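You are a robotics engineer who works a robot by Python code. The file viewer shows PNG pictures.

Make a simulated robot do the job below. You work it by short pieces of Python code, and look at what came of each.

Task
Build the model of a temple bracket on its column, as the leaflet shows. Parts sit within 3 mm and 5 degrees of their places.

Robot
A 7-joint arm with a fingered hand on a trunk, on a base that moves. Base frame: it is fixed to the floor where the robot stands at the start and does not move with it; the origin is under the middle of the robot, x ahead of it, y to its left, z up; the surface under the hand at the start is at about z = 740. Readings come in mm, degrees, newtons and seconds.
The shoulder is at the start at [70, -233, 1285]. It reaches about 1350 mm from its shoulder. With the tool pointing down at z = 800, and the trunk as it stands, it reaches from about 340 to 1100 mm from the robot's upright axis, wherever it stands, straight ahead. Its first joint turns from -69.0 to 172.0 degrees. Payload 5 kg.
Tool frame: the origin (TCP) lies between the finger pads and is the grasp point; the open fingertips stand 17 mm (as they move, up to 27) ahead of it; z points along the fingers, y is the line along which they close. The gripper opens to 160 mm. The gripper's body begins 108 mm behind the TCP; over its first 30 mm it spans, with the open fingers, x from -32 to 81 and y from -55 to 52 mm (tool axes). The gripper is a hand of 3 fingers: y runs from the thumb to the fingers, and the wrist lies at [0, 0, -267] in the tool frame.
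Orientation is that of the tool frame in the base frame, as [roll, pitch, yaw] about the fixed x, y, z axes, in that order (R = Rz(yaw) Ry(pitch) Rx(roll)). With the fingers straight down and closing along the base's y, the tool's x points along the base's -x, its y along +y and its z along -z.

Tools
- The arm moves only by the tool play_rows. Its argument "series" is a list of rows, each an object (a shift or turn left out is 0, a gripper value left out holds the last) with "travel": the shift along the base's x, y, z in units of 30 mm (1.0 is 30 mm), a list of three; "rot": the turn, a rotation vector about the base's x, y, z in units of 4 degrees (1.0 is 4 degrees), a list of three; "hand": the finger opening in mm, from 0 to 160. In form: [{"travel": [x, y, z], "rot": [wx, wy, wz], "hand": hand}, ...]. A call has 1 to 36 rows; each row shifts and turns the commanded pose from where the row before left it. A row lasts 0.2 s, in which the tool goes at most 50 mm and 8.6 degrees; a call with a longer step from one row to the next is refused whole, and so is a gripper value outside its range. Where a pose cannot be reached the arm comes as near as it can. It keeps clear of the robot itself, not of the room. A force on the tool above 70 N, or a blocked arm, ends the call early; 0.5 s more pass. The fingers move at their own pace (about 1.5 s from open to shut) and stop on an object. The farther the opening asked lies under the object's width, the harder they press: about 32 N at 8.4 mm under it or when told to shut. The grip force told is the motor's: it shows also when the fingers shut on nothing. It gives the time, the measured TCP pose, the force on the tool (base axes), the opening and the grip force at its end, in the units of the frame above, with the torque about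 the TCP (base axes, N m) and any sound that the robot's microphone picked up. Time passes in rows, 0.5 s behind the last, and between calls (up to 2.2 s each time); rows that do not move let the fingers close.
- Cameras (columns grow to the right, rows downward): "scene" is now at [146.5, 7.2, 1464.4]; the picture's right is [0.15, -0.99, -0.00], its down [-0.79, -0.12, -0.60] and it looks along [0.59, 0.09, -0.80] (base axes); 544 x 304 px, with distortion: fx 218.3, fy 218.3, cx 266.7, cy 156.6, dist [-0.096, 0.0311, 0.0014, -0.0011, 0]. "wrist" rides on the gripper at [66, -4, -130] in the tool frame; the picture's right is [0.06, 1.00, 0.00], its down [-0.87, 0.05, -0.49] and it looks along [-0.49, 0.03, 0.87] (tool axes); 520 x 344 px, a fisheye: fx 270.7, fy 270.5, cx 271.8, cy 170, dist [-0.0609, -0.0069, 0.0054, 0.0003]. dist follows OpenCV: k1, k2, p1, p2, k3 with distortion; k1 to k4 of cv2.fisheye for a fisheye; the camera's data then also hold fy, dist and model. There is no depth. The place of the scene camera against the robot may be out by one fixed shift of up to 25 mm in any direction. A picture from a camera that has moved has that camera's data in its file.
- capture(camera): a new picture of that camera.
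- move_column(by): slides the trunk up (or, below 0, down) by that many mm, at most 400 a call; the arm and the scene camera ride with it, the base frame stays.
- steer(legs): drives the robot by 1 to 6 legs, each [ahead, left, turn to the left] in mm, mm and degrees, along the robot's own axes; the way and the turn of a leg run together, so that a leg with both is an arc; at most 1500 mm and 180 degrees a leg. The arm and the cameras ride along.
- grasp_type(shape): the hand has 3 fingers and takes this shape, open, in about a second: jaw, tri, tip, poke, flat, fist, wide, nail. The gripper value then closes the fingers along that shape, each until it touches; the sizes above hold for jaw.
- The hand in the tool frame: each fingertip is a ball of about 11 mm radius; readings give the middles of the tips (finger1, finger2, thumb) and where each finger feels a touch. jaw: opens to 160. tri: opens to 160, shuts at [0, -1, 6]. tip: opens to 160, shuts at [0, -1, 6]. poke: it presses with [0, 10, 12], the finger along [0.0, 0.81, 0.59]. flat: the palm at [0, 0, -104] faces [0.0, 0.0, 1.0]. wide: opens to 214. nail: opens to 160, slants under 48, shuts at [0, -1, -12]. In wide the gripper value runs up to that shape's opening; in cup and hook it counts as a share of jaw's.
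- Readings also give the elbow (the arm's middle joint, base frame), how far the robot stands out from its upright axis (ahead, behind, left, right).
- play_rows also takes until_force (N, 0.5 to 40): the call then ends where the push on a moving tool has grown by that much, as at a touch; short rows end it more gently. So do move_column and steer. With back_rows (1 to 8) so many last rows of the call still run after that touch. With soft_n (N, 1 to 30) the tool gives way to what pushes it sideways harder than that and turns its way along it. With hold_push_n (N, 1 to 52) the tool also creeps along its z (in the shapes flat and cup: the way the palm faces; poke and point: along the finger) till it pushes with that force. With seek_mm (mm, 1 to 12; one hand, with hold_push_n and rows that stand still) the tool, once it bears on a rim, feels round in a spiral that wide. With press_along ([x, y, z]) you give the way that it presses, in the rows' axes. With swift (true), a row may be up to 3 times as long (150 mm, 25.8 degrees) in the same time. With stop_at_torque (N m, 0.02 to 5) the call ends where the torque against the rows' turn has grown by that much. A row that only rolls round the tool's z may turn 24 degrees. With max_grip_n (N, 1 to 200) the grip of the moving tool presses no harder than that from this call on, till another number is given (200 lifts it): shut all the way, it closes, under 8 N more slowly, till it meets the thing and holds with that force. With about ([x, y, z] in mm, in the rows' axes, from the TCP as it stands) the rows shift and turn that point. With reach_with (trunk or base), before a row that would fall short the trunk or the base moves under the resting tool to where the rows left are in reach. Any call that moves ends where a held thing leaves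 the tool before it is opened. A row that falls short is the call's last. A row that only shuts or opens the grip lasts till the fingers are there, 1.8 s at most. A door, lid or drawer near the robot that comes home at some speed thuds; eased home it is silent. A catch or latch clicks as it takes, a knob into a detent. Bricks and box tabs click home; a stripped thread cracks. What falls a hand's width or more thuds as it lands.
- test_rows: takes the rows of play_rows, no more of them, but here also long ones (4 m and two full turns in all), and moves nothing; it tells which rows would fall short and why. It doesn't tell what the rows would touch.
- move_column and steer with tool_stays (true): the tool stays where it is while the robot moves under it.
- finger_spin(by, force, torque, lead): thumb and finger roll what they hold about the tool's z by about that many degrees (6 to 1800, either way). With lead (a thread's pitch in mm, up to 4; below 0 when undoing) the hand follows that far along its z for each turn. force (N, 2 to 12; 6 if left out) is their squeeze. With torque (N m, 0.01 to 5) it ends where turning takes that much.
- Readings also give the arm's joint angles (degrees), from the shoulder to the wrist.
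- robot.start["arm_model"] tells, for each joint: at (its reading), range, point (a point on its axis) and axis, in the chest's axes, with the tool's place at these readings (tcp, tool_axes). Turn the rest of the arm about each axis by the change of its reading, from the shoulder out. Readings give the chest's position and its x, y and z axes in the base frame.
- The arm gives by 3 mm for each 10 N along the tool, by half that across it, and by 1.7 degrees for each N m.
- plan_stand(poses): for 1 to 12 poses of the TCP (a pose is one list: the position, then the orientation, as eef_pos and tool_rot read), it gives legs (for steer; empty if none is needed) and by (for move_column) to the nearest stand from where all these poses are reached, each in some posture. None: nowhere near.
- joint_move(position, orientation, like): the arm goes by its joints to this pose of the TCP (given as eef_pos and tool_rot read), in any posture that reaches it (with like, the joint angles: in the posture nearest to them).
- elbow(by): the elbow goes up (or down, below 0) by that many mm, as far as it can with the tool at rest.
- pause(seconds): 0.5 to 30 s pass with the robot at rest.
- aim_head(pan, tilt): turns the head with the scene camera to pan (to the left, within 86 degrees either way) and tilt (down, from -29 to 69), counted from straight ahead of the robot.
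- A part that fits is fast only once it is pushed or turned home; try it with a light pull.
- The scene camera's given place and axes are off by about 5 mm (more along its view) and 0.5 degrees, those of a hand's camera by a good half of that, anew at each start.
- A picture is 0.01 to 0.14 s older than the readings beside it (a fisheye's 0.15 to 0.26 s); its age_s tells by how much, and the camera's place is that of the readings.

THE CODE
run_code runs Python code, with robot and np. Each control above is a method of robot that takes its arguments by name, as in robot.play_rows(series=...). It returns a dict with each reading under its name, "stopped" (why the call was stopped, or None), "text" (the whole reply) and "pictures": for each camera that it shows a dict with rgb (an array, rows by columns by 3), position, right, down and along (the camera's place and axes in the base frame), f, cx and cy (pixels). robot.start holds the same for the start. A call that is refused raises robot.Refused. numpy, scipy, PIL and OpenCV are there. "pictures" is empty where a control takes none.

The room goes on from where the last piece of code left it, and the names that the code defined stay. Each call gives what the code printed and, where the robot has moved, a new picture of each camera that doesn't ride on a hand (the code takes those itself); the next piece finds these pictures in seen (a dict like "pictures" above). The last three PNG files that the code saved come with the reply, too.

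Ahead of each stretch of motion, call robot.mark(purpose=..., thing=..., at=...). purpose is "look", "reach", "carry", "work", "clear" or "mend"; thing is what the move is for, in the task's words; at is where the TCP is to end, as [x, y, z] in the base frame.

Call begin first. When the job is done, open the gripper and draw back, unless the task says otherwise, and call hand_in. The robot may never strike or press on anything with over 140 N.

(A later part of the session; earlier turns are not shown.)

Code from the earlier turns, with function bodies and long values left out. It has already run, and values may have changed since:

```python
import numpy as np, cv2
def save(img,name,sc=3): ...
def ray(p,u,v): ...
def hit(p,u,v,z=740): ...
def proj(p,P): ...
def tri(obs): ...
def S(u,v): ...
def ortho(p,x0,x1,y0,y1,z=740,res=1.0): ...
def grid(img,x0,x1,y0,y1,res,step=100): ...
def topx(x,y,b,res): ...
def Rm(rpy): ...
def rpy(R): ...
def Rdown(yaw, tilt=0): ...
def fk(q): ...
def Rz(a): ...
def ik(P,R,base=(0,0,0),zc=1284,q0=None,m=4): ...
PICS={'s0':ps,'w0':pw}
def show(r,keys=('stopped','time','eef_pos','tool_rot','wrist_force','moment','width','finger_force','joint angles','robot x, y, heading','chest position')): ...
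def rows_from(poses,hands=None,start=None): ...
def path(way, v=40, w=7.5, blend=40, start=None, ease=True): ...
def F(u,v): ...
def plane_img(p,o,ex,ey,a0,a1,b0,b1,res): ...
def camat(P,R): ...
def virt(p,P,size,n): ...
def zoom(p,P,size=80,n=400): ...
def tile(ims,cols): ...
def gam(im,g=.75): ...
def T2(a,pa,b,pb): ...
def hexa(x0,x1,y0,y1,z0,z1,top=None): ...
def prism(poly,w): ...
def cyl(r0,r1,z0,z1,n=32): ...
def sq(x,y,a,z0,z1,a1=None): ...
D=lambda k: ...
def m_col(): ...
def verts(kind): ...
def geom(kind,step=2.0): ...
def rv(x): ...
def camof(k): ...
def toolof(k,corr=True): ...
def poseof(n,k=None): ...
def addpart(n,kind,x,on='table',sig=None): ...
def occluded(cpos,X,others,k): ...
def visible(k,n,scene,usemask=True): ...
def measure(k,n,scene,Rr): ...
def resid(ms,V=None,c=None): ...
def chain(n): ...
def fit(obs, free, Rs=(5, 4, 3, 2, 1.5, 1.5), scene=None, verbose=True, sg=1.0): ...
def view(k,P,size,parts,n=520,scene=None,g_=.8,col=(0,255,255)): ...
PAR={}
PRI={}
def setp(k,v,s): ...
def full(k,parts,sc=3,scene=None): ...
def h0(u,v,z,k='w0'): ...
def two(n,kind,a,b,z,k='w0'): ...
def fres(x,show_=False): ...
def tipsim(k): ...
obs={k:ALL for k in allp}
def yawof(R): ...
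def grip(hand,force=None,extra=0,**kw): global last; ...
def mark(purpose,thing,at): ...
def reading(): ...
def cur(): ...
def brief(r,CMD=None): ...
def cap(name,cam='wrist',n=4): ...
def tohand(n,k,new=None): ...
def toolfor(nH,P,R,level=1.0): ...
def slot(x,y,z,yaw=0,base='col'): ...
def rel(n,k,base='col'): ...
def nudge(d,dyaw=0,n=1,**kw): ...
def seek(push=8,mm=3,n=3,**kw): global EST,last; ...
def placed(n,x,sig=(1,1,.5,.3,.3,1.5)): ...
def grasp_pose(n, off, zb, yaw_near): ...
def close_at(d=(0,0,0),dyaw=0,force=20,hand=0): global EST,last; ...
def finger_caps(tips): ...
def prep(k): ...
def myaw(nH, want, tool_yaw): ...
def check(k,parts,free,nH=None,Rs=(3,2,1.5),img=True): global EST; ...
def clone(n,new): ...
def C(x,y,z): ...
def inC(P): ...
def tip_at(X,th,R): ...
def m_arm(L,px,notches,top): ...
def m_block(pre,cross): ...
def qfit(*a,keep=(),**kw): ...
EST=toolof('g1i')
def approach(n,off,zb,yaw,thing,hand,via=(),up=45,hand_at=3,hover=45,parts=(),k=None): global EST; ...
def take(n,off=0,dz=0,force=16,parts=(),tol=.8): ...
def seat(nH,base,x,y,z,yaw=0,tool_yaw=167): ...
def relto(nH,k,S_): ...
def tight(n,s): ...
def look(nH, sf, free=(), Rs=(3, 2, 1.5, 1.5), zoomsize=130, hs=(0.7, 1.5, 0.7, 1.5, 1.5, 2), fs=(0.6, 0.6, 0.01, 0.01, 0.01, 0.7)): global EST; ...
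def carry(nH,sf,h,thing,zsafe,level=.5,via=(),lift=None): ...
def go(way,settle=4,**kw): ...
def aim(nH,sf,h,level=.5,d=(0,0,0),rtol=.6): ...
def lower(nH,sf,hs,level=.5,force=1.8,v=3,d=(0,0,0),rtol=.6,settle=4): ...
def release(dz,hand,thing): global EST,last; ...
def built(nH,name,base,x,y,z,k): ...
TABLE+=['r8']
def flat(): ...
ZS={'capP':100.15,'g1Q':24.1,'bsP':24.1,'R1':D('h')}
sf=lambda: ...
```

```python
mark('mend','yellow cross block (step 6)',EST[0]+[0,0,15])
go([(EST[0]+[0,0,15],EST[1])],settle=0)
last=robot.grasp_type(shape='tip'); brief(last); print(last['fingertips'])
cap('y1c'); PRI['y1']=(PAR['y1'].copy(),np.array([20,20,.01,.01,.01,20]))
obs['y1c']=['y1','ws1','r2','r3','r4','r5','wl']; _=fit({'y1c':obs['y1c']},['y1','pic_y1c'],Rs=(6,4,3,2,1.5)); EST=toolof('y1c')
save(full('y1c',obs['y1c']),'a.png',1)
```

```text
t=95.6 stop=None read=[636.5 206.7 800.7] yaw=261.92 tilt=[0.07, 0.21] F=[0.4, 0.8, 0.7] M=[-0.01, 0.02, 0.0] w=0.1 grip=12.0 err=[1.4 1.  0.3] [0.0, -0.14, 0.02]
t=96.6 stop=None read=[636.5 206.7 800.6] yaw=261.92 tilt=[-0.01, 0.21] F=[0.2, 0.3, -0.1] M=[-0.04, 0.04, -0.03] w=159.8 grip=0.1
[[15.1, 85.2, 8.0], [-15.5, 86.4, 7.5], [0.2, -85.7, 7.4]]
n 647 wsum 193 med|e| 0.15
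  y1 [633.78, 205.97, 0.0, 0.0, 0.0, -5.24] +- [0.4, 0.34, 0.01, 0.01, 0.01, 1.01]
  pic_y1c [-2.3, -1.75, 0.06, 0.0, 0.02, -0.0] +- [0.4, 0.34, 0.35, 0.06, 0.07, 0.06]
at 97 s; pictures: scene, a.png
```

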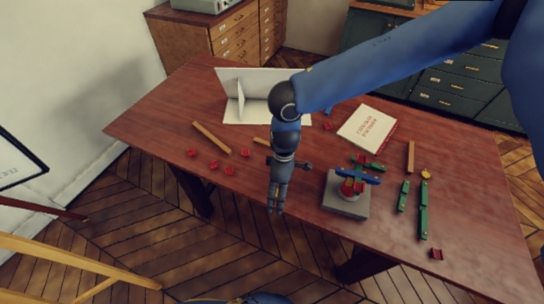

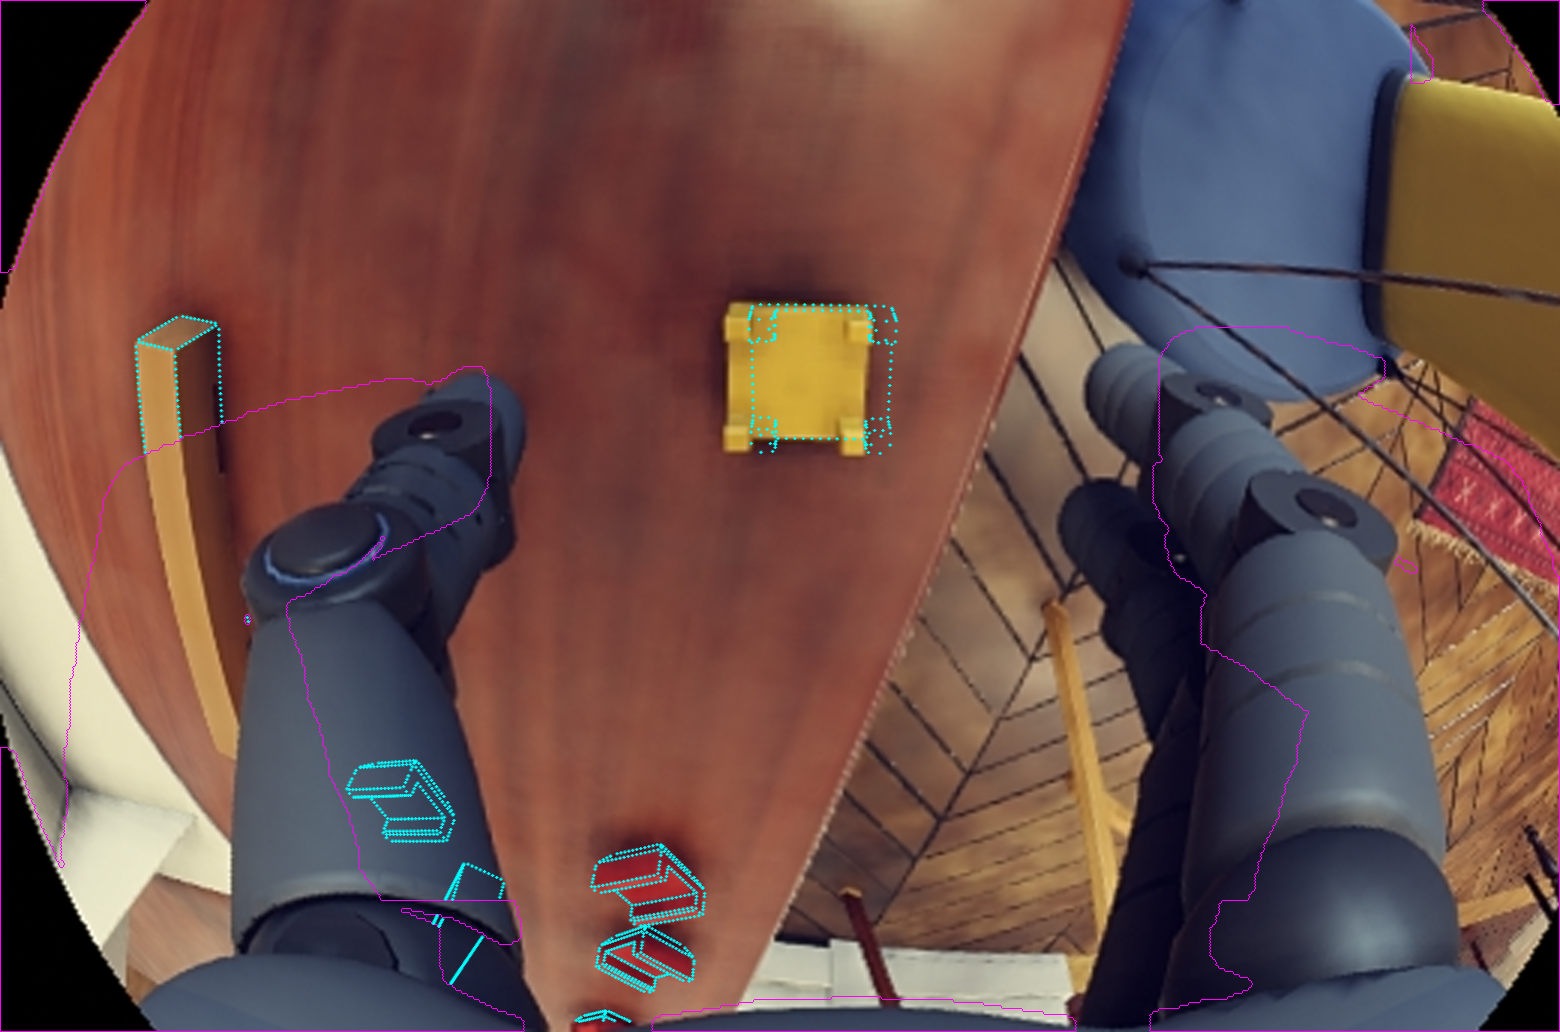

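```python
PAR['y1'][:2]+=[5.5,-.8]; _=fit({'y1c':obs['y1c']},['y1','pic_y1c'],Rs=(3,2,1.5)); EST=toolof('y1c')
G=grasp_pose('y1',0,15,262); mark('mend','yellow cross block (step 6)',G[0])
go([(G[0]+[0,0,24],G[1])],hand=44,settle=5); print(last['fingertips'])
check('y1d',obs['y1c'],['y1'])
```

```text
n 686 wsum 232 med|e| 0.16
  y1 [639.41, 205.4, 0.0, 0.0, 0.0, -6.6] +- [0.3, 0.31, 0.01, 0.01, 0.01, 0.59]
  pic_y1c [-2.3, -1.75, 0.04, 0.01, 0.01, -0.0] +- [0.4, 0.34, 0.34, 0.06, 0.07, 0.06]
t=98.3 stop=None read=[641.7 206.8 786. ] yaw=263.40 tilt=[-0.1, 0.32] F=[-0.1, -0.6, 0.5] M=[0.02, 0.0, 0.02] w=63.9 grip=0.1 err=[2.3 1.4 0.8] [0.32, 0.1, -0.0]
  > mean force: [0.07, 0.01, 0.02]
[[15.2, 36.7, 6.8], [-14.5, 35.9, 5.8], [-0.7, -50.2, 5.1]]
n 716 wsum 302 med|e| 0.15
  y1 [639.41, 205.6, 0.0, 0.0, 0.0, -6.86] +- [0.29, 0.3, 0.01, 0.01, 0.01, 0.51]
  pic_y1d [-1.97, -2.27, -0.81, -0.04, 0.04, 0.01] +- [0.39, 0.32, 0.32, 0.06, 0.07, 0.06]
at 99 s; pictures: scene, a.png
```

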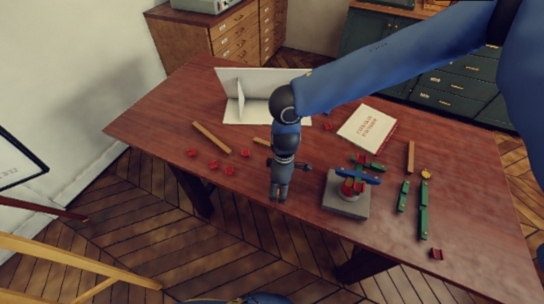

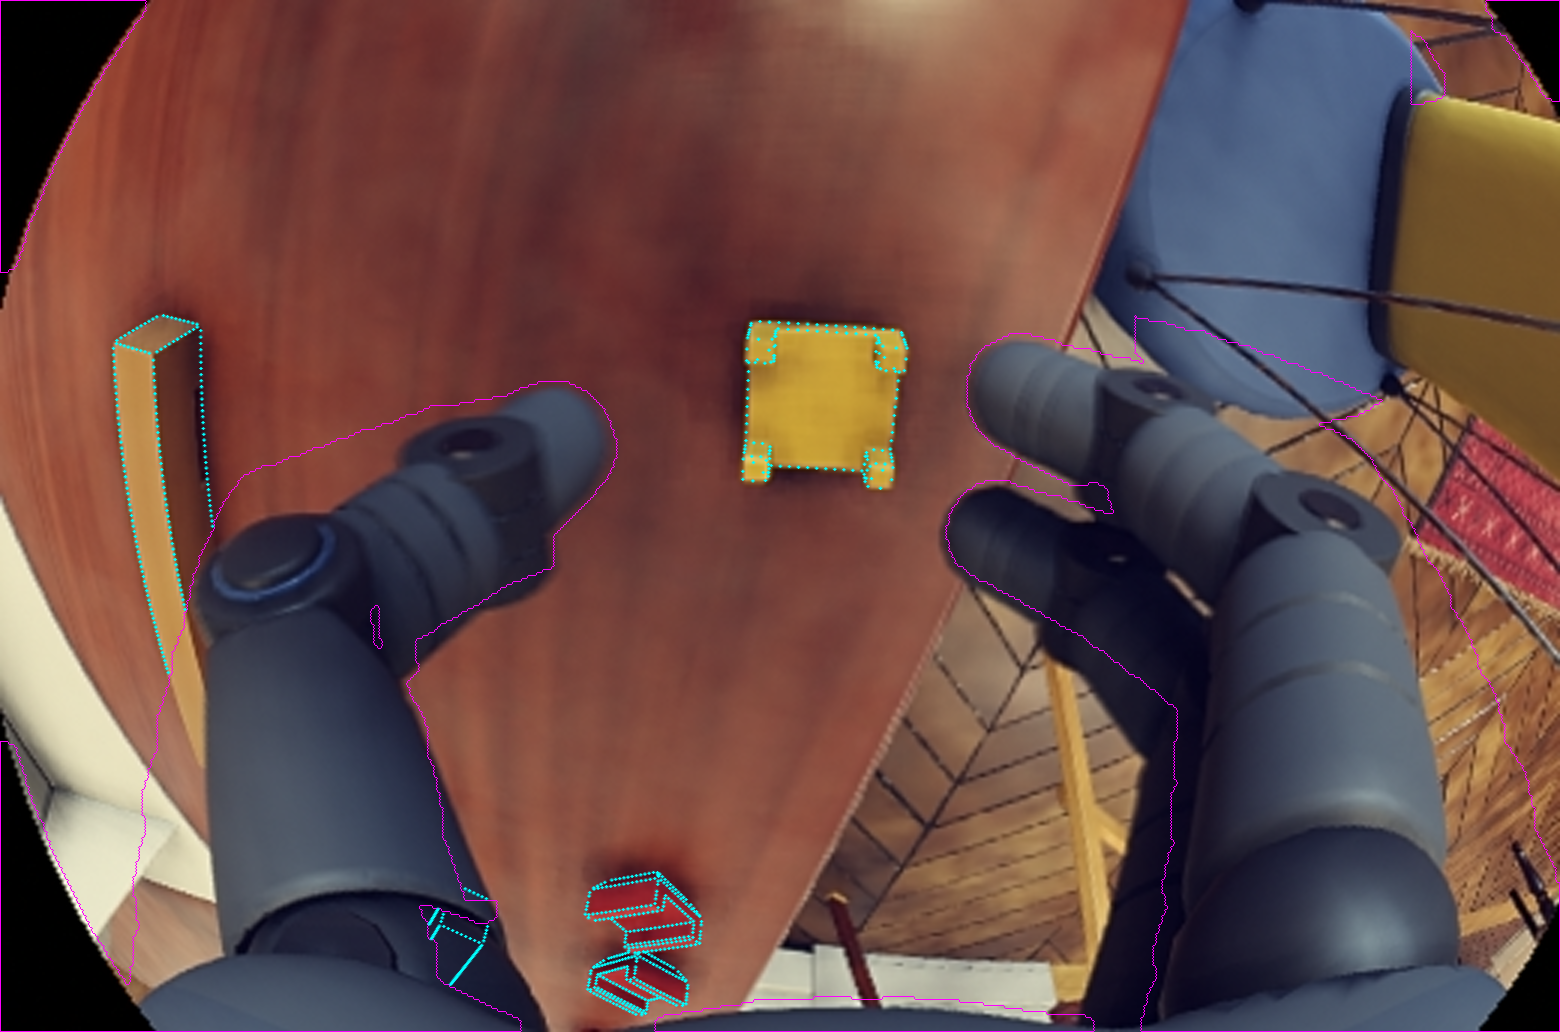

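```python
G=grasp_pose('y1',0,15,262); Pg=G[0].copy(); Pg[2]=D('tz')+15
go([(Pg+[0,0,9],G[1]),(Pg,G[1])],hand=42,v=5,blend=.1,ease=False,until_force=3); print(last['fingertips'])
check('y1e',obs['y1c'],['y1']); tohand('y1','y1e')
```

```text
t=100.7 stop=stopped in row 8: the force on the tool changed by as much as was asked; the commanded pose now lies on the row's line, as far along as the tool got read=[640.2 207.4 757.7] yaw=262.87 tilt=[0.32, -0.19] F=[-0.5, -0.1, 0.6] M=[0.05, 0.01, 0.0] w=41.8 grip=0.0 err=[0.8 1.8 2.1] [-0.19, -0.32, -0.27]
  > touch: [-, [-16.9, 30.5, 18.7], -]
  > stopped in row 8: the force on the tool changed by as much as was asked; the commanded pose now lies on the row's line, as far along as the tool got
[[15.5, 31.4, 6.1], [-14.6, 32.3, 6.2], [0.3, -32.8, 5.0]]
n 651 wsum 362 med|e| 0.17
  y1 [639.54, 205.88, 0.0, 0.0, 0.0, -6.96] +- [0.31, 0.29, 0.01, 0.01, 0.01, 0.4]
  pic_y1e [-2.24, -0.81, 1.02, -0.03, 0.01, 0.04] +- [0.39, 0.32, 0.3, 0.06, 0.06, 0.06]
in hand [  0.43   0.89 -17.76  -0.28   0.12  90.16]
at 101 s; pictures: scene, a.png
```

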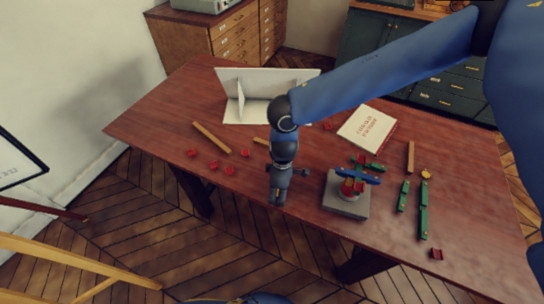

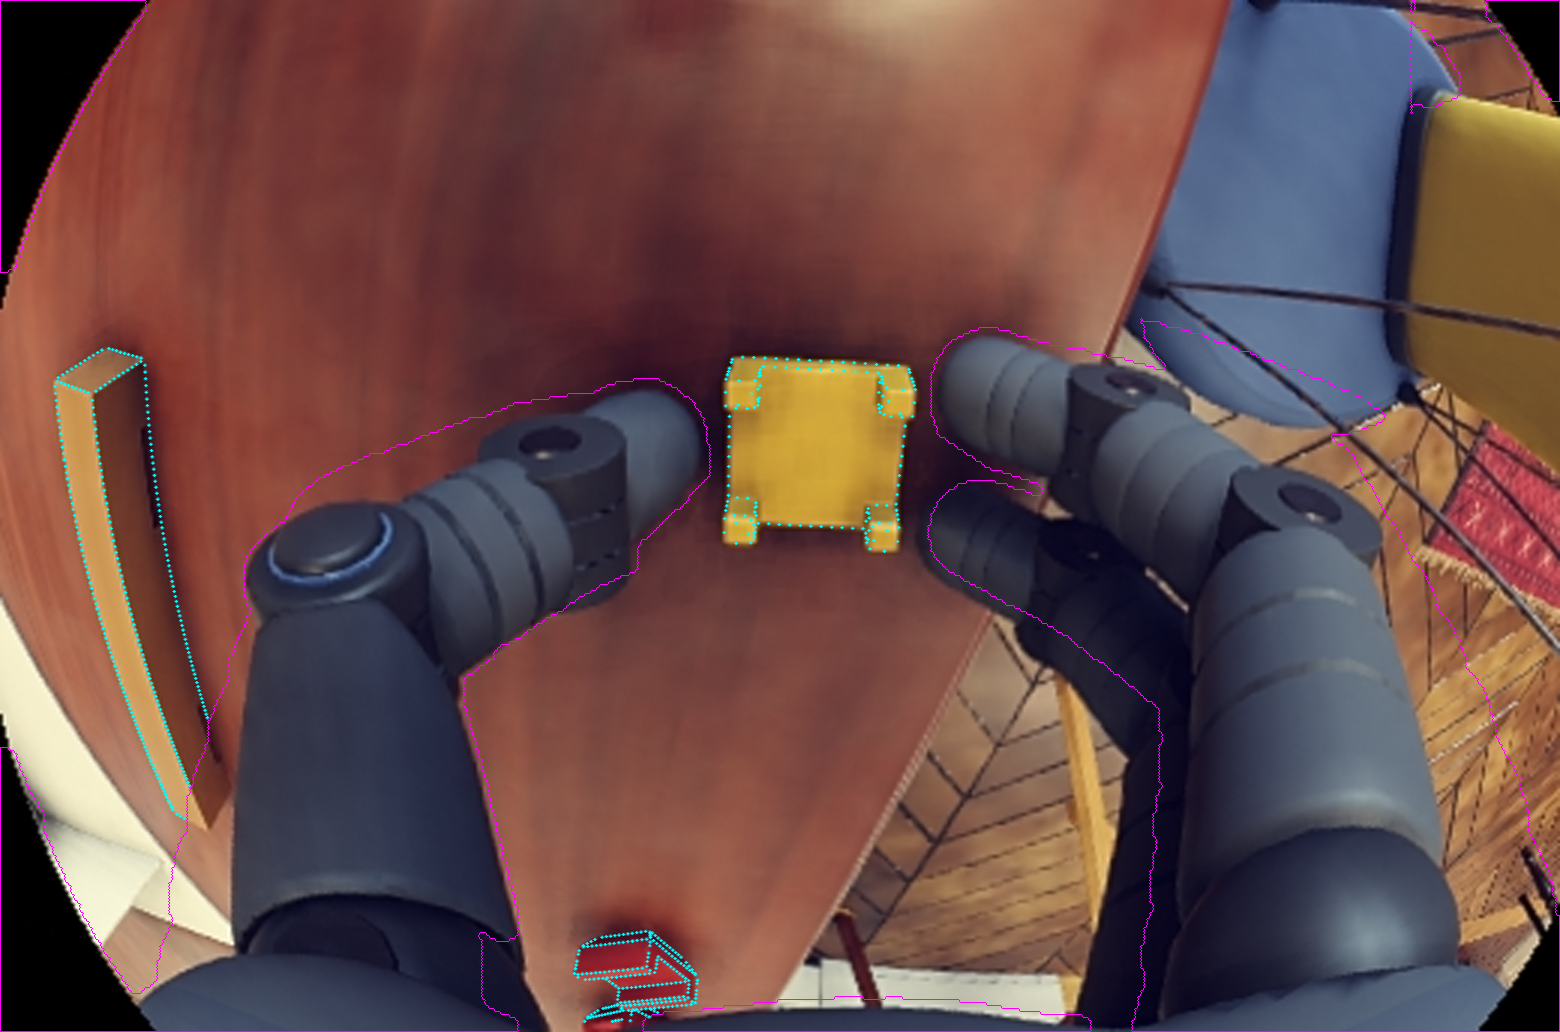

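```python
P,R=EST; piv=P+R@[0,32,18]; R2=rv(-2.0*R[:,0])@R; P2=piv-R2@[0,32,18]
go([(P2,R2)],w=.7,ease=False,until_force=3,settle=2); print(last['fingertips'])
grip(0,10)
cap('y1f'); tohand('y1','y1f'); obs['y1f']=['y1H','ws1','r2','r3','wl']; _=fit({'y1f':obs['y1f']},['y1H','pic_y1f'],Rs=(3,2,1.5)); EST=toolof('y1f')
```

```text
t=102.0 stop=stopped in row 4: the force on the tool changed by as much as was asked; the commanded pose now lies on the row's line, as far along as the tool got read=[641.9 207.7 759.8] yaw=262.92 tilt=[-0.82, 0.01] F=[-0.6, 0.3, 2.0] M=[0.02, -0.02, -0.02] w=41.8 grip=0.1 err=[2.6 1.3 2.6] [-0.08, -0.9, 0.05]
  > touch: [-, -, [-1.7, -36.7, 19.9]]
  > stopped in row 4: the force on the tool changed by as much as was asked; the commanded pose now lies on the row's line, as far along as the tool got
[[15.5, 31.4, 6.1], [-14.6, 32.3, 6.2], [0.3, -32.8, 5.0]]
t=103.2 stop=None read=[641.6 207.7 759.6] yaw=262.87 tilt=[-0.89, 0.0] F=[0.6, -0.7, -0.2] M=[0.01, 0.03, 0.0] w=29.4 grip=9.9
  > mean force: [0.31, 0.21, 1.26]
  > touch: [[14.6, 16.2, 5.9], [-15.1, 15.9, 5.5], [0.0, -15.8, 6.7]]
  tips [[15.1, 25.3, 6.1], [-15.5, 24.6, 6.1], [0.8, -25.0, 5.0]]
in hand [  2.05  -1.81 -19.25   0.81   0.09  90.12]
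n 587 wsum 317 med|e| 0.14
  y1H [1.41, 0.33, -18.91, 0.64, 0.45, 89.15] +- [0.74, 0.4, 1.05, 1.58, 2.04, 0.65]
  pic_y1f [-2.1, -1.2, -0.93, -0.02, 0.04, -0.02] +- [0.39, 0.31, 0.32, 0.06, 0.07, 0.06]
at 103 s; pictures: scene
```

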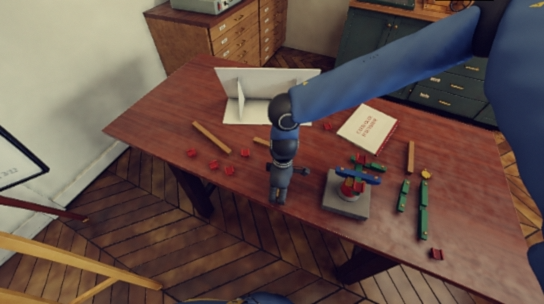

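```python
mark('carry','yellow cross block (step 6)',EST[0]+[0,0,14])
go([(EST[0]+[0,0,14],EST[1])],v=5,ease=False,settle=5); print(last['fingertips'])
tight('y1H',[1,1.5,1,4,3,2]); check('y1g',obs['y1f'],['y1H'],img=False)
save(np.hstack([view('y1g','y1H',70,['y1H'],600),gam(zoom(camof('y1g'),EST[0]-[0,0,10],70,600)[0],.6)]),'b.png',1)
```

```text
t=104.9 stop=None read=[641.5 206.5 773.4] yaw=262.88 tilt=[-0.92, 0.0] F=[-0.4, 0.0, -0.1] M=[0.01, 0.02, 0.03] w=29.0 grip=9.5 err=[1.4 0.4 0.7] [0.03, 0.0, -0.04]
  > mean force: [0.04, 0.42, 0.17]
  > touch: [[15.3, 16.6, 6.3], [-15.6, 17.4, 5.2], [0.7, -15.0, 7.0]]
[[15.1, 25.3, 6.1], [-15.5, 24.6, 6.1], [0.8, -25.0, 5.0]]
n 618 wsum 339 med|e| 0.14
  y1H [0.35, 0.35, -18.19, 0.08, -1.37, 89.76] +- [0.41, 0.36, 0.64, 1.37, 0.95, 0.62]
  pic_y1g [-1.98, -0.78, -0.57, 0.0, 0.01, 0.04] +- [0.39, 0.32, 0.33, 0.06, 0.07, 0.06]
at 105 s; pictures: scene, b.png
```

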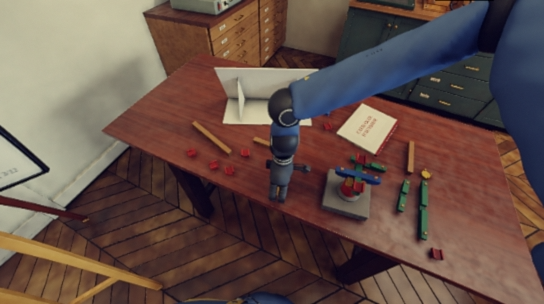

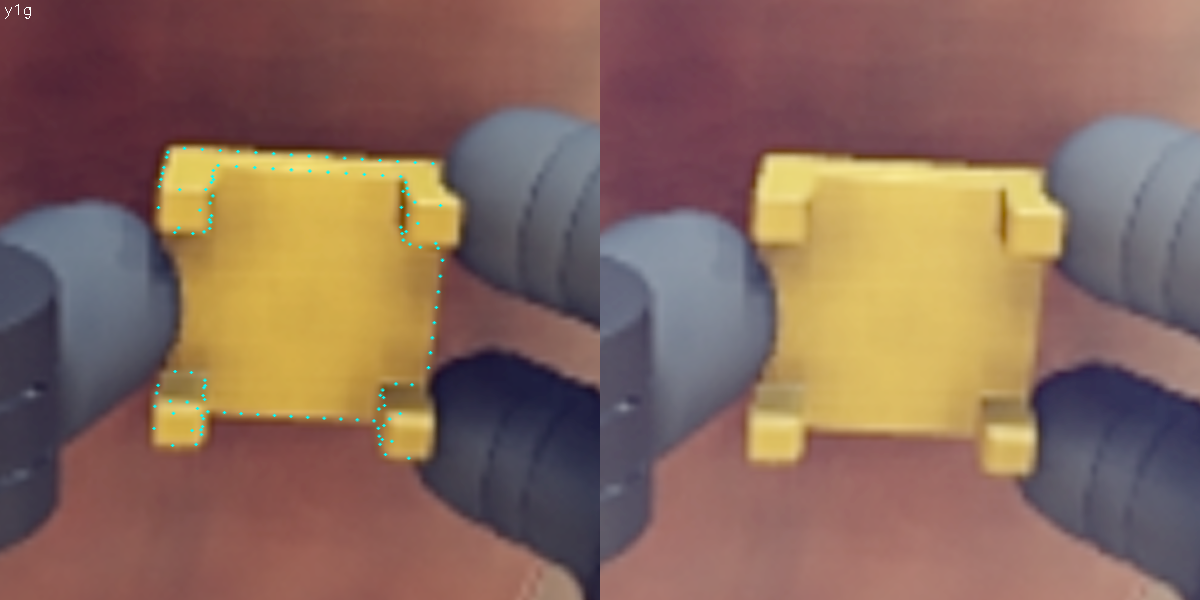

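```python
last=robot.pause(seconds=1.0); brief(last)
check('y1h',obs['y1f'],['y1H'],img=False)
a,b_=[zoom(camof(k),toolof(k)[0]-[0,0,10],50,500)[0] for k in ('y1g','y1h')]
d=np.clip(128+3*(PICS['y1h']['rgb'].astype(float)-PICS['y1g']['rgb']),0,255).astype(np.uint8)[90:210,200:340]
save(d,'b.png',5)
```

```text
t=105.9 stop=None read=[641.5 206.6 773.4] yaw=262.83 tilt=[-0.92, 0.0] F=[-0.2, -0.1, 0.7] M=[-0.02, 0.03, -0.01] w=29.0 grip=10.2
  > mean force: [0.05, 0.02, 0.49]
  > touch: [[15.0, 16.2, 6.1], [-15.2, 16.4, 5.9], [0.6, -15.0, 7.7]]
n 619 wsum 339 med|e| 0.13
  y1H [0.33, 0.35, -18.21, 0.18, -1.37, 89.68] +- [0.41, 0.34, 0.65, 1.28, 0.92, 0.58]
  pic_y1h [-1.97, -0.92, -0.38, -0.01, 0.03, 0.05] +- [0.39, 0.32, 0.33, 0.06, 0.07, 0.06]
at 106 s; pictures: scene, b.png
```

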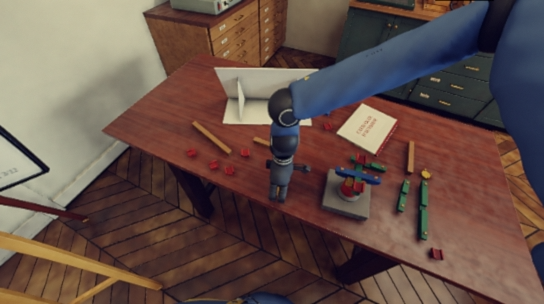

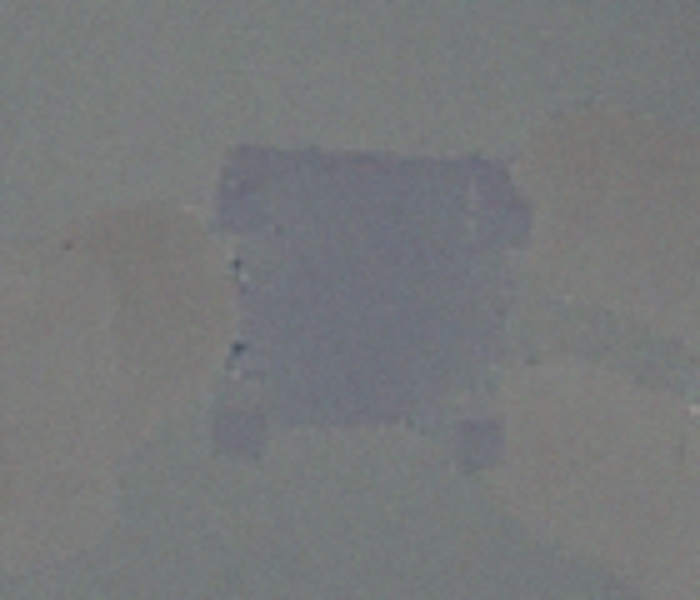

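```python
def carry(nH,sf,h,thing,zsafe,level=.5,via=(),lift=None,v=35):
    Ps,Rs_=sf(); T=toolfor(nH,Ps+[0,0,h],Rs_,level); P,R=cur(); mark('carry',thing,T[0]-[0,0,h]); print('hover',T[0],yawof(T[1]))
    z=max(zsafe,T[0][2]+25)
    r=go([((P[0],P[1],lift or z-15),R)]+list(via)+[((T[0][0],T[0][1],z),T[1]),T],blend=35,v=v)
    assert not r['stopped']
carry('y1H',sf,10.5,'yellow cross block (step 6)',945,v=28)
look('y1H',sf,['g1Q','capP','bsP','R1','R2'],hs=(1,1.5,1,3,2,2))
```

```text
hover [668.16  14.85 919.29] 257.7891447659086
t=109.8 stop=None read=[670.3  15.5 920.8] yaw=257.63 tilt=[0.09, 0.32] F=[-0.1, 0.1, 0.0] M=[0.0, 0.01, 0.0] w=28.9 grip=9.9 err=[2.1 0.7 1.5] [-0.37, -0.03, -0.16]
  > mean force: [0.24, 0.34, -0.5]
  > touch: [[15.0, 17.0, 6.0], [-15.3, 17.6, 6.5], [0.7, -15.2, 7.4]]
n 2949 wsum 955 med|e| 0.19
  y1H [0.35, 0.36, -18.15, 0.33, -1.61, 89.98] +- [0.41, 0.36, 0.65, 1.26, 0.83, 0.58]
  g1Q [-0.91, 0.16, 24.1, 0.0, 0.0, 179.82] +- [0.21, 0.16, 0.01, 0.01, 0.01, 0.26]
  capP [-0.03, 0.2, 100.15, 0.0, 0.0, 0.15] +- [0.21, 0.23, 0.01, 0.01, 0.01, 0.22]
  bsP [-0.39, 0.52, 24.1, 0.0, 0.0, 89.79] +- [0.15, 0.6, 0.01, 0.01, 0.01, 0.3]
  R1 [-54.53, 0.05, 25.71, 0.0, 0.0, 180.13] +- [0.23, 0.2, 0.01, 0.01, 0.01, 0.43]
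  R2 [54.3, 0.04, 25.71, 0.0, 0.0, 179.66] +- [0.21, 0.2, 0.01, 0.01, 0.01, 0.42]
p11 held vs seat [-0.19 -0.81 12.15 -1.31 -0.07  0.42]
at 110 s; pictures: scene, b.png
```

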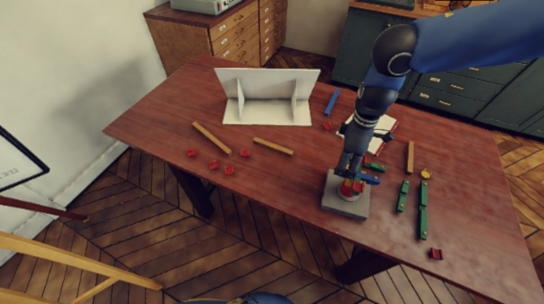

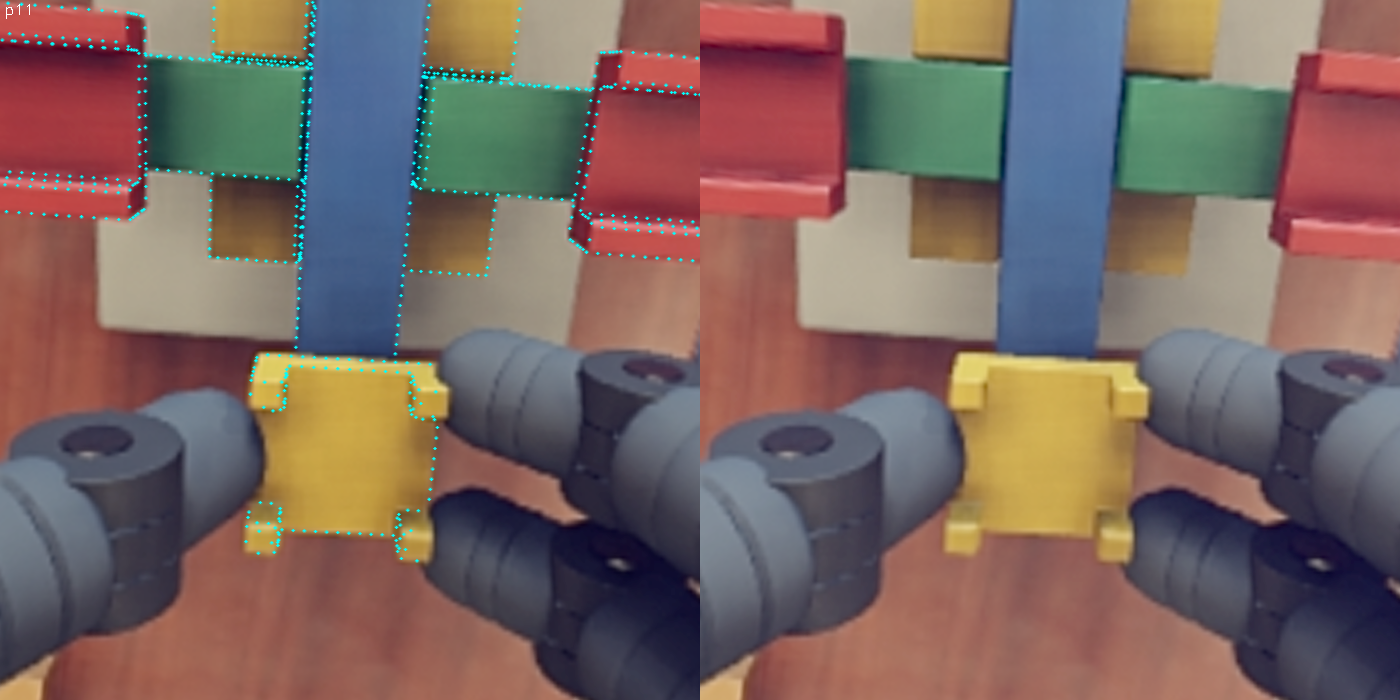

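```python
lower('y1H',sf,[8.5,3.8],v=2.2)
look('y1H',sf,['g1Q','capP','bsP'],fs=(.4,.4,.5,1,1,.5))
```

```text
t=111.6 stop=None read=[670.1  17.5 910.8] yaw=257.63 tilt=[0.15, 0.33] F=[0.5, -1.0, -0.2] M=[0.02, 0.0, -0.01] w=28.9 grip=10.1 err=[ 1.9  2.3 -1.7] [-0.01, -0.05, 0.41]
  > mean force: [0.15, -0.52, -0.27]
  > touch: [[14.7, 17.0, 6.7], [-14.7, 17.0, 6.1], [-0.3, -15.1, 6.9]]
n 2801 wsum 964 med|e| 0.19
  y1H [0.41, 0.41, -18.08, 0.29, -1.72, 89.82] +- [0.32, 0.29, 0.51, 1.0, 0.74, 0.54]
  g1Q [-0.93, 0.16, 24.26, 0.18, 0.22, 180.01] +- [0.16, 0.18, 0.33, 0.54, 0.54, 0.21]
  capP [-0.17, 0.4, 100.11, -0.21, -0.07, 0.16] +- [0.28, 0.29, 0.35, 0.53, 0.51, 0.2]
  bsP [-0.32, 0.52, 24.0, 0.06, 0.15, 89.74] +- [0.31, 0.4, 0.47, 0.96, 0.73, 0.27]
p12 held vs seat [ 0.17  0.16  2.69 -1.42 -0.03  0.3 ]
at 112 s; pictures: scene, b.png
```

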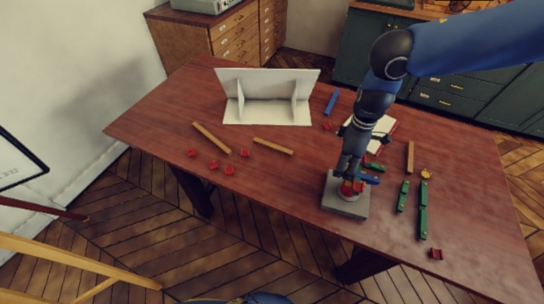

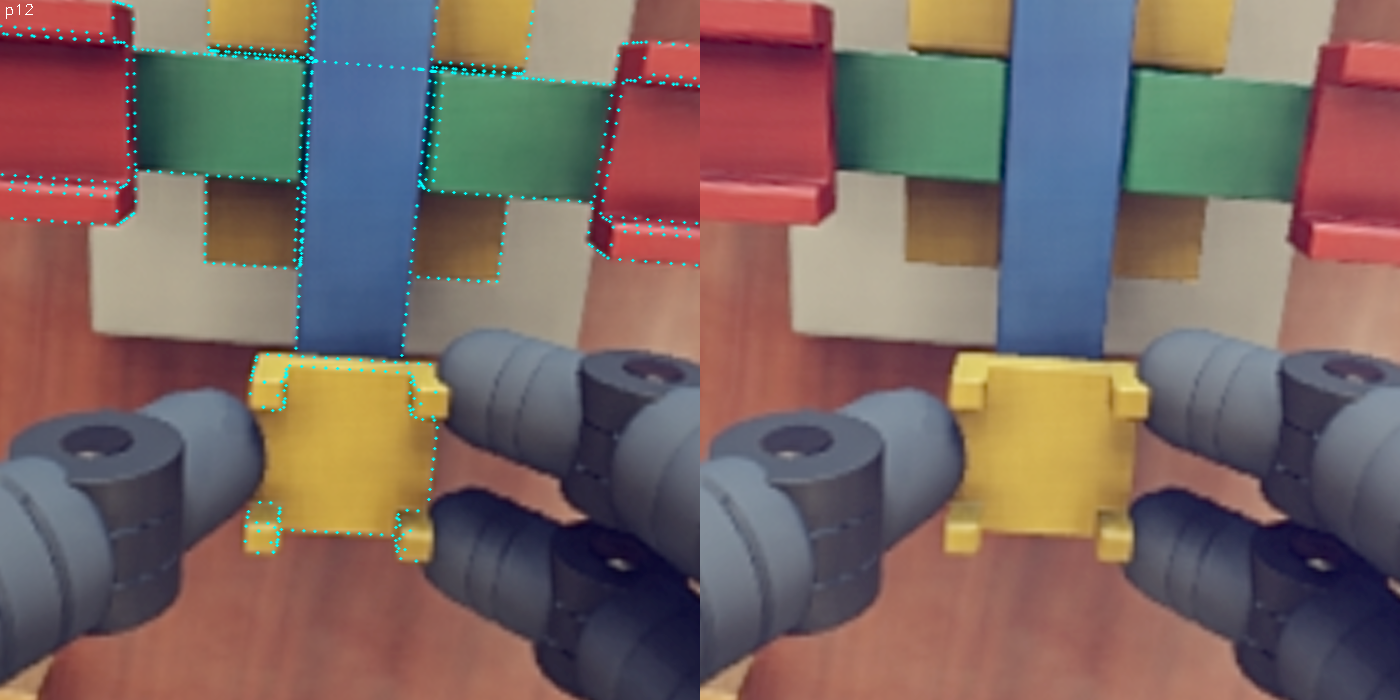

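```python
flat(); built('y1H','Y1','bsP',D('px'),0,D('h'),'p12'); ZS['Y1']=D('h')
release(2.0,46,'yellow cross block (step 6)')
look(None,None,['Y1'],fs=None); flat()
```

```text
t=112.1 stop=None read=[669.7  17.  909.3] yaw=257.63 tilt=[0.19, 0.31] F=[0.0, 0.6, 0.4] M=[0.0, 0.03, 0.01] w=28.9 grip=9.6
  > touch: [[15.3, 17.3, 5.6], [-15.3, 17.2, 6.1], [-0.4, -15.3, 6.2]]
t=113.3 stop=None read=[669.7  16.9 909.4] yaw=257.58 tilt=[0.25, 0.3] F=[-0.4, 1.0, -0.1] M=[0.04, 0.02, -0.03] w=45.5 grip=0.1
  > mean force: [-0.12, 0.33, 0.02]
  tips [[15.7, 33.3, 6.2], [-15.4, 32.6, 5.6], [-0.1, -35.2, 4.5]]
n 2854 wsum 1011 med|e| 0.18
  Y1 [54.24, 0.04, 25.92, -0.22, 1.18, 270.38] +- [0.37, 0.23, 0.59, 0.92, 0.86, 0.42]
at 113 s; pictures: scene, b.png
```

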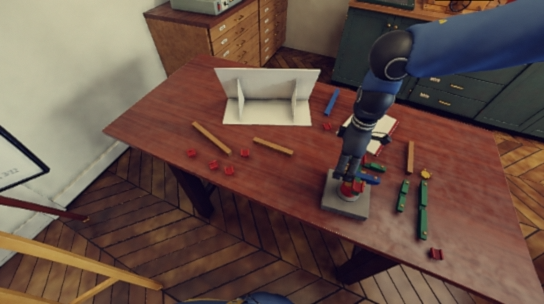

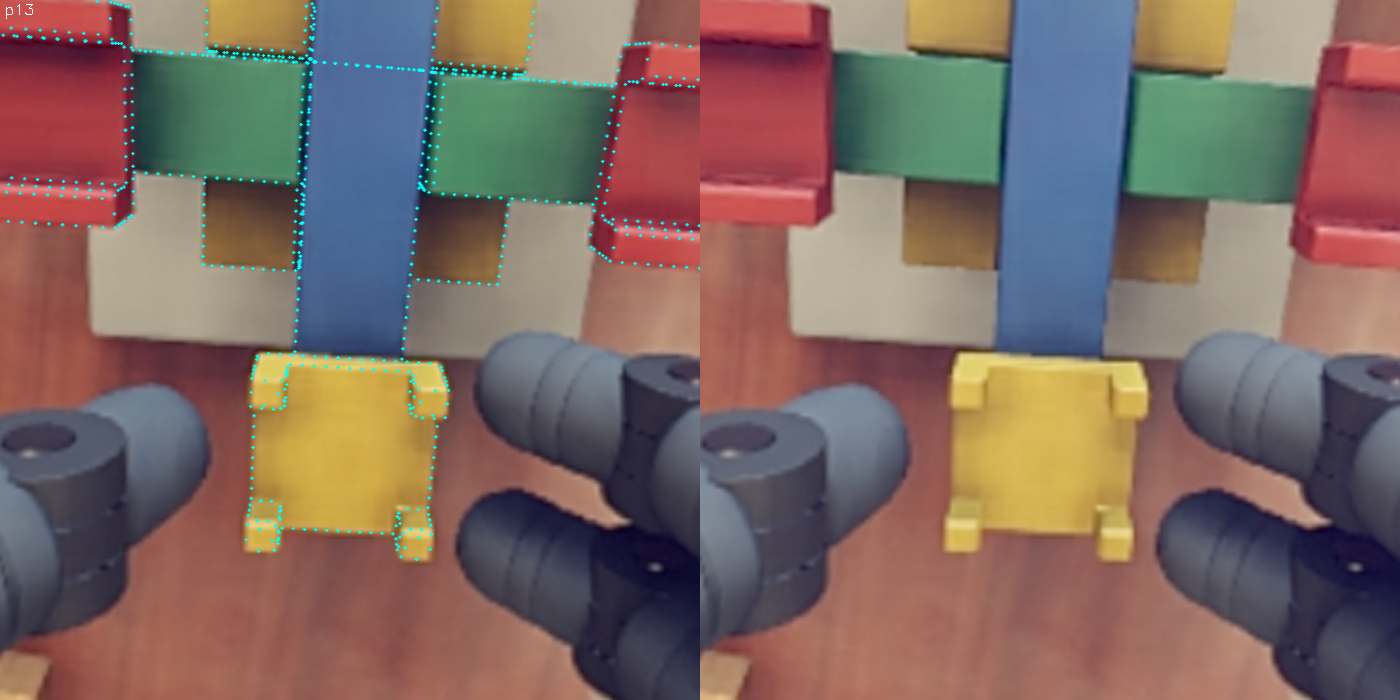

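```python
P,R=cur(); G=grasp_pose('y2',0,13,315); mark('reach','yellow cross block (step 6)',G[0]); print(G[0],yawof(G[1]))
go([(P+[0,0,45],R),((740,-200,950),Rdown(285)),((778,-375,880),G[1]),(G[0]+[0,0,36],G[1])],hand=39,hand_at=3,blend=30)
cap('y2a'); obs['y2a']=['y2','ws2','gl','g2','g3','col','r8']; PRI['pic_y2a']=(PRI['pic_y2a'][0],np.array([1.3,1.3,1,.08,.08,.08]))
for n in ('y2','ws2'): tight(n,[3,3,.01,.01,.01,3])
_=fit({'y2a':obs['y2a']},['pic_y2a'],Rs=(6,4,3),verbose=False); _=fit({'y2a':obs['y2a']},['y2','ws2','pic_y2a'],Rs=(4,3,2,1.5)); EST=toolof('y2a')
save(full('y2a',obs['y2a']),'a.png',1)
```

```text
[ 779.14 -381.42  759.21] 315.25573254651545
t=117.2 stop=None read=[ 781.1 -379.6  794.3] yaw=315.12 tilt=[-0.25, 0.3] F=[0.3, -0.4, 0.3] M=[0.01, 0.0, -0.01] w=39.9 grip=0.0 err=[ 2.   1.8 -0.9] [0.3, 0.25, -0.13]
  > mean force: [-0.07, 0.29, -0.13]
n 1134 wsum 570 med|e| 0.14
  y2 [778.69, -380.99, 0.0, 0.0, 0.0, 135.34] +- [0.24, 0.21, 0.01, 0.01, 0.01, 0.51]
  ws2 [861.84, -338.58, 0.0, 0.0, 0.0, -18.94] +- [0.45, 0.29, 0.01, 0.01, 0.01, 0.14]
  pic_y2a [-1.6, -1.44, 1.41, 0.02, -0.05, 0.02] +- [0.32, 0.3, 0.36, 0.07, 0.07, 0.05]
at 117 s; pictures: scene, a.png
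```

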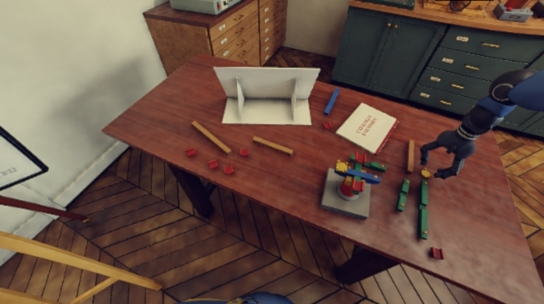

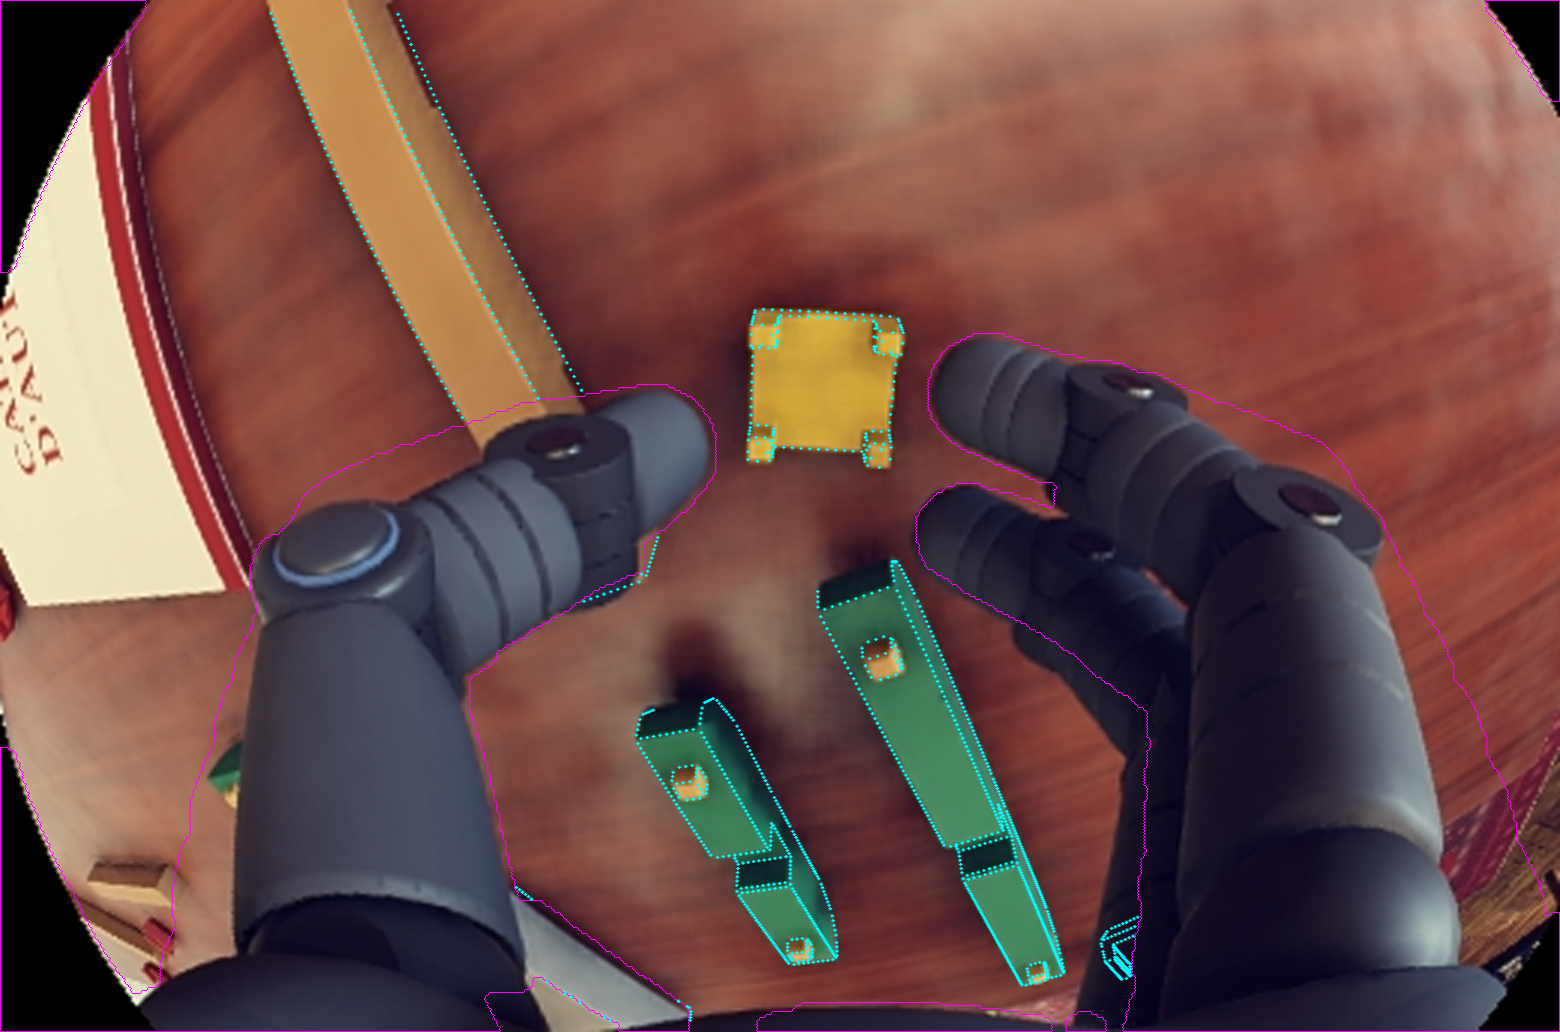

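```python
G=grasp_pose('y2',0,13,315); R2=rv(-1.0*G[1][:,0])@G[1]; Pg=G[0]+1.5*G[1][:,1]; Pg[2]=D('tz')+16.5
go([(Pg+[0,0,22],R2),(Pg,R2)],v=5,blend=.1,ease=False,until_force=2.5); print(last['fingertips'])
check('y2b',obs['y2a'],['y2','ws2']); tohand('y2','y2b')
```

```text
t=119.5 stop=stopped in row 9: the force on the tool changed by as much as was asked; the commanded pose now lies on the row's line, as far along as the tool got read=[ 779.  -379.3  759.9] yaw=315.20 tilt=[-0.45, -0.55] F=[-0.8, -0.3, 1.2] M=[0.0, -0.03, 0.01] w=40.1 grip=0.0 err=[1.4 2.8 2.7] [0.16, -0.26, -0.14]
  > touch: [-, -, [-1.1, -35.2, 19.2]]
  > stopped in row 9: the force on the tool changed by as much as was asked; the commanded pose now lies on the row's line, as far along as the tool got
[[14.2, 29.8, 6.3], [-15.4, 29.8, 5.9], [-0.2, -31.0, 5.2]]
n 670 wsum 374 med|e| 0.18
  y2 [779.64, -377.93, 0.0, 0.0, 0.0, 135.55] +- [0.38, 0.3, 0.01, 0.01, 0.01, 0.59]
  ws2 [863.6, -334.49, 0.0, 0.0, 0.0, -18.96] +- [0.42, 0.3, 0.01, 0.01, 0.01, 0.13]
  pic_y2b [1.01, 1.29, -0.69, -0.03, -0.06, -0.05] +- [0.4, 0.28, 0.35, 0.07, 0.07, 0.07]
in hand [  -0.26   -0.17  -18.33    0.69    0.11 -179.6 ]
at 120 s; pictures: scene, a.png
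```

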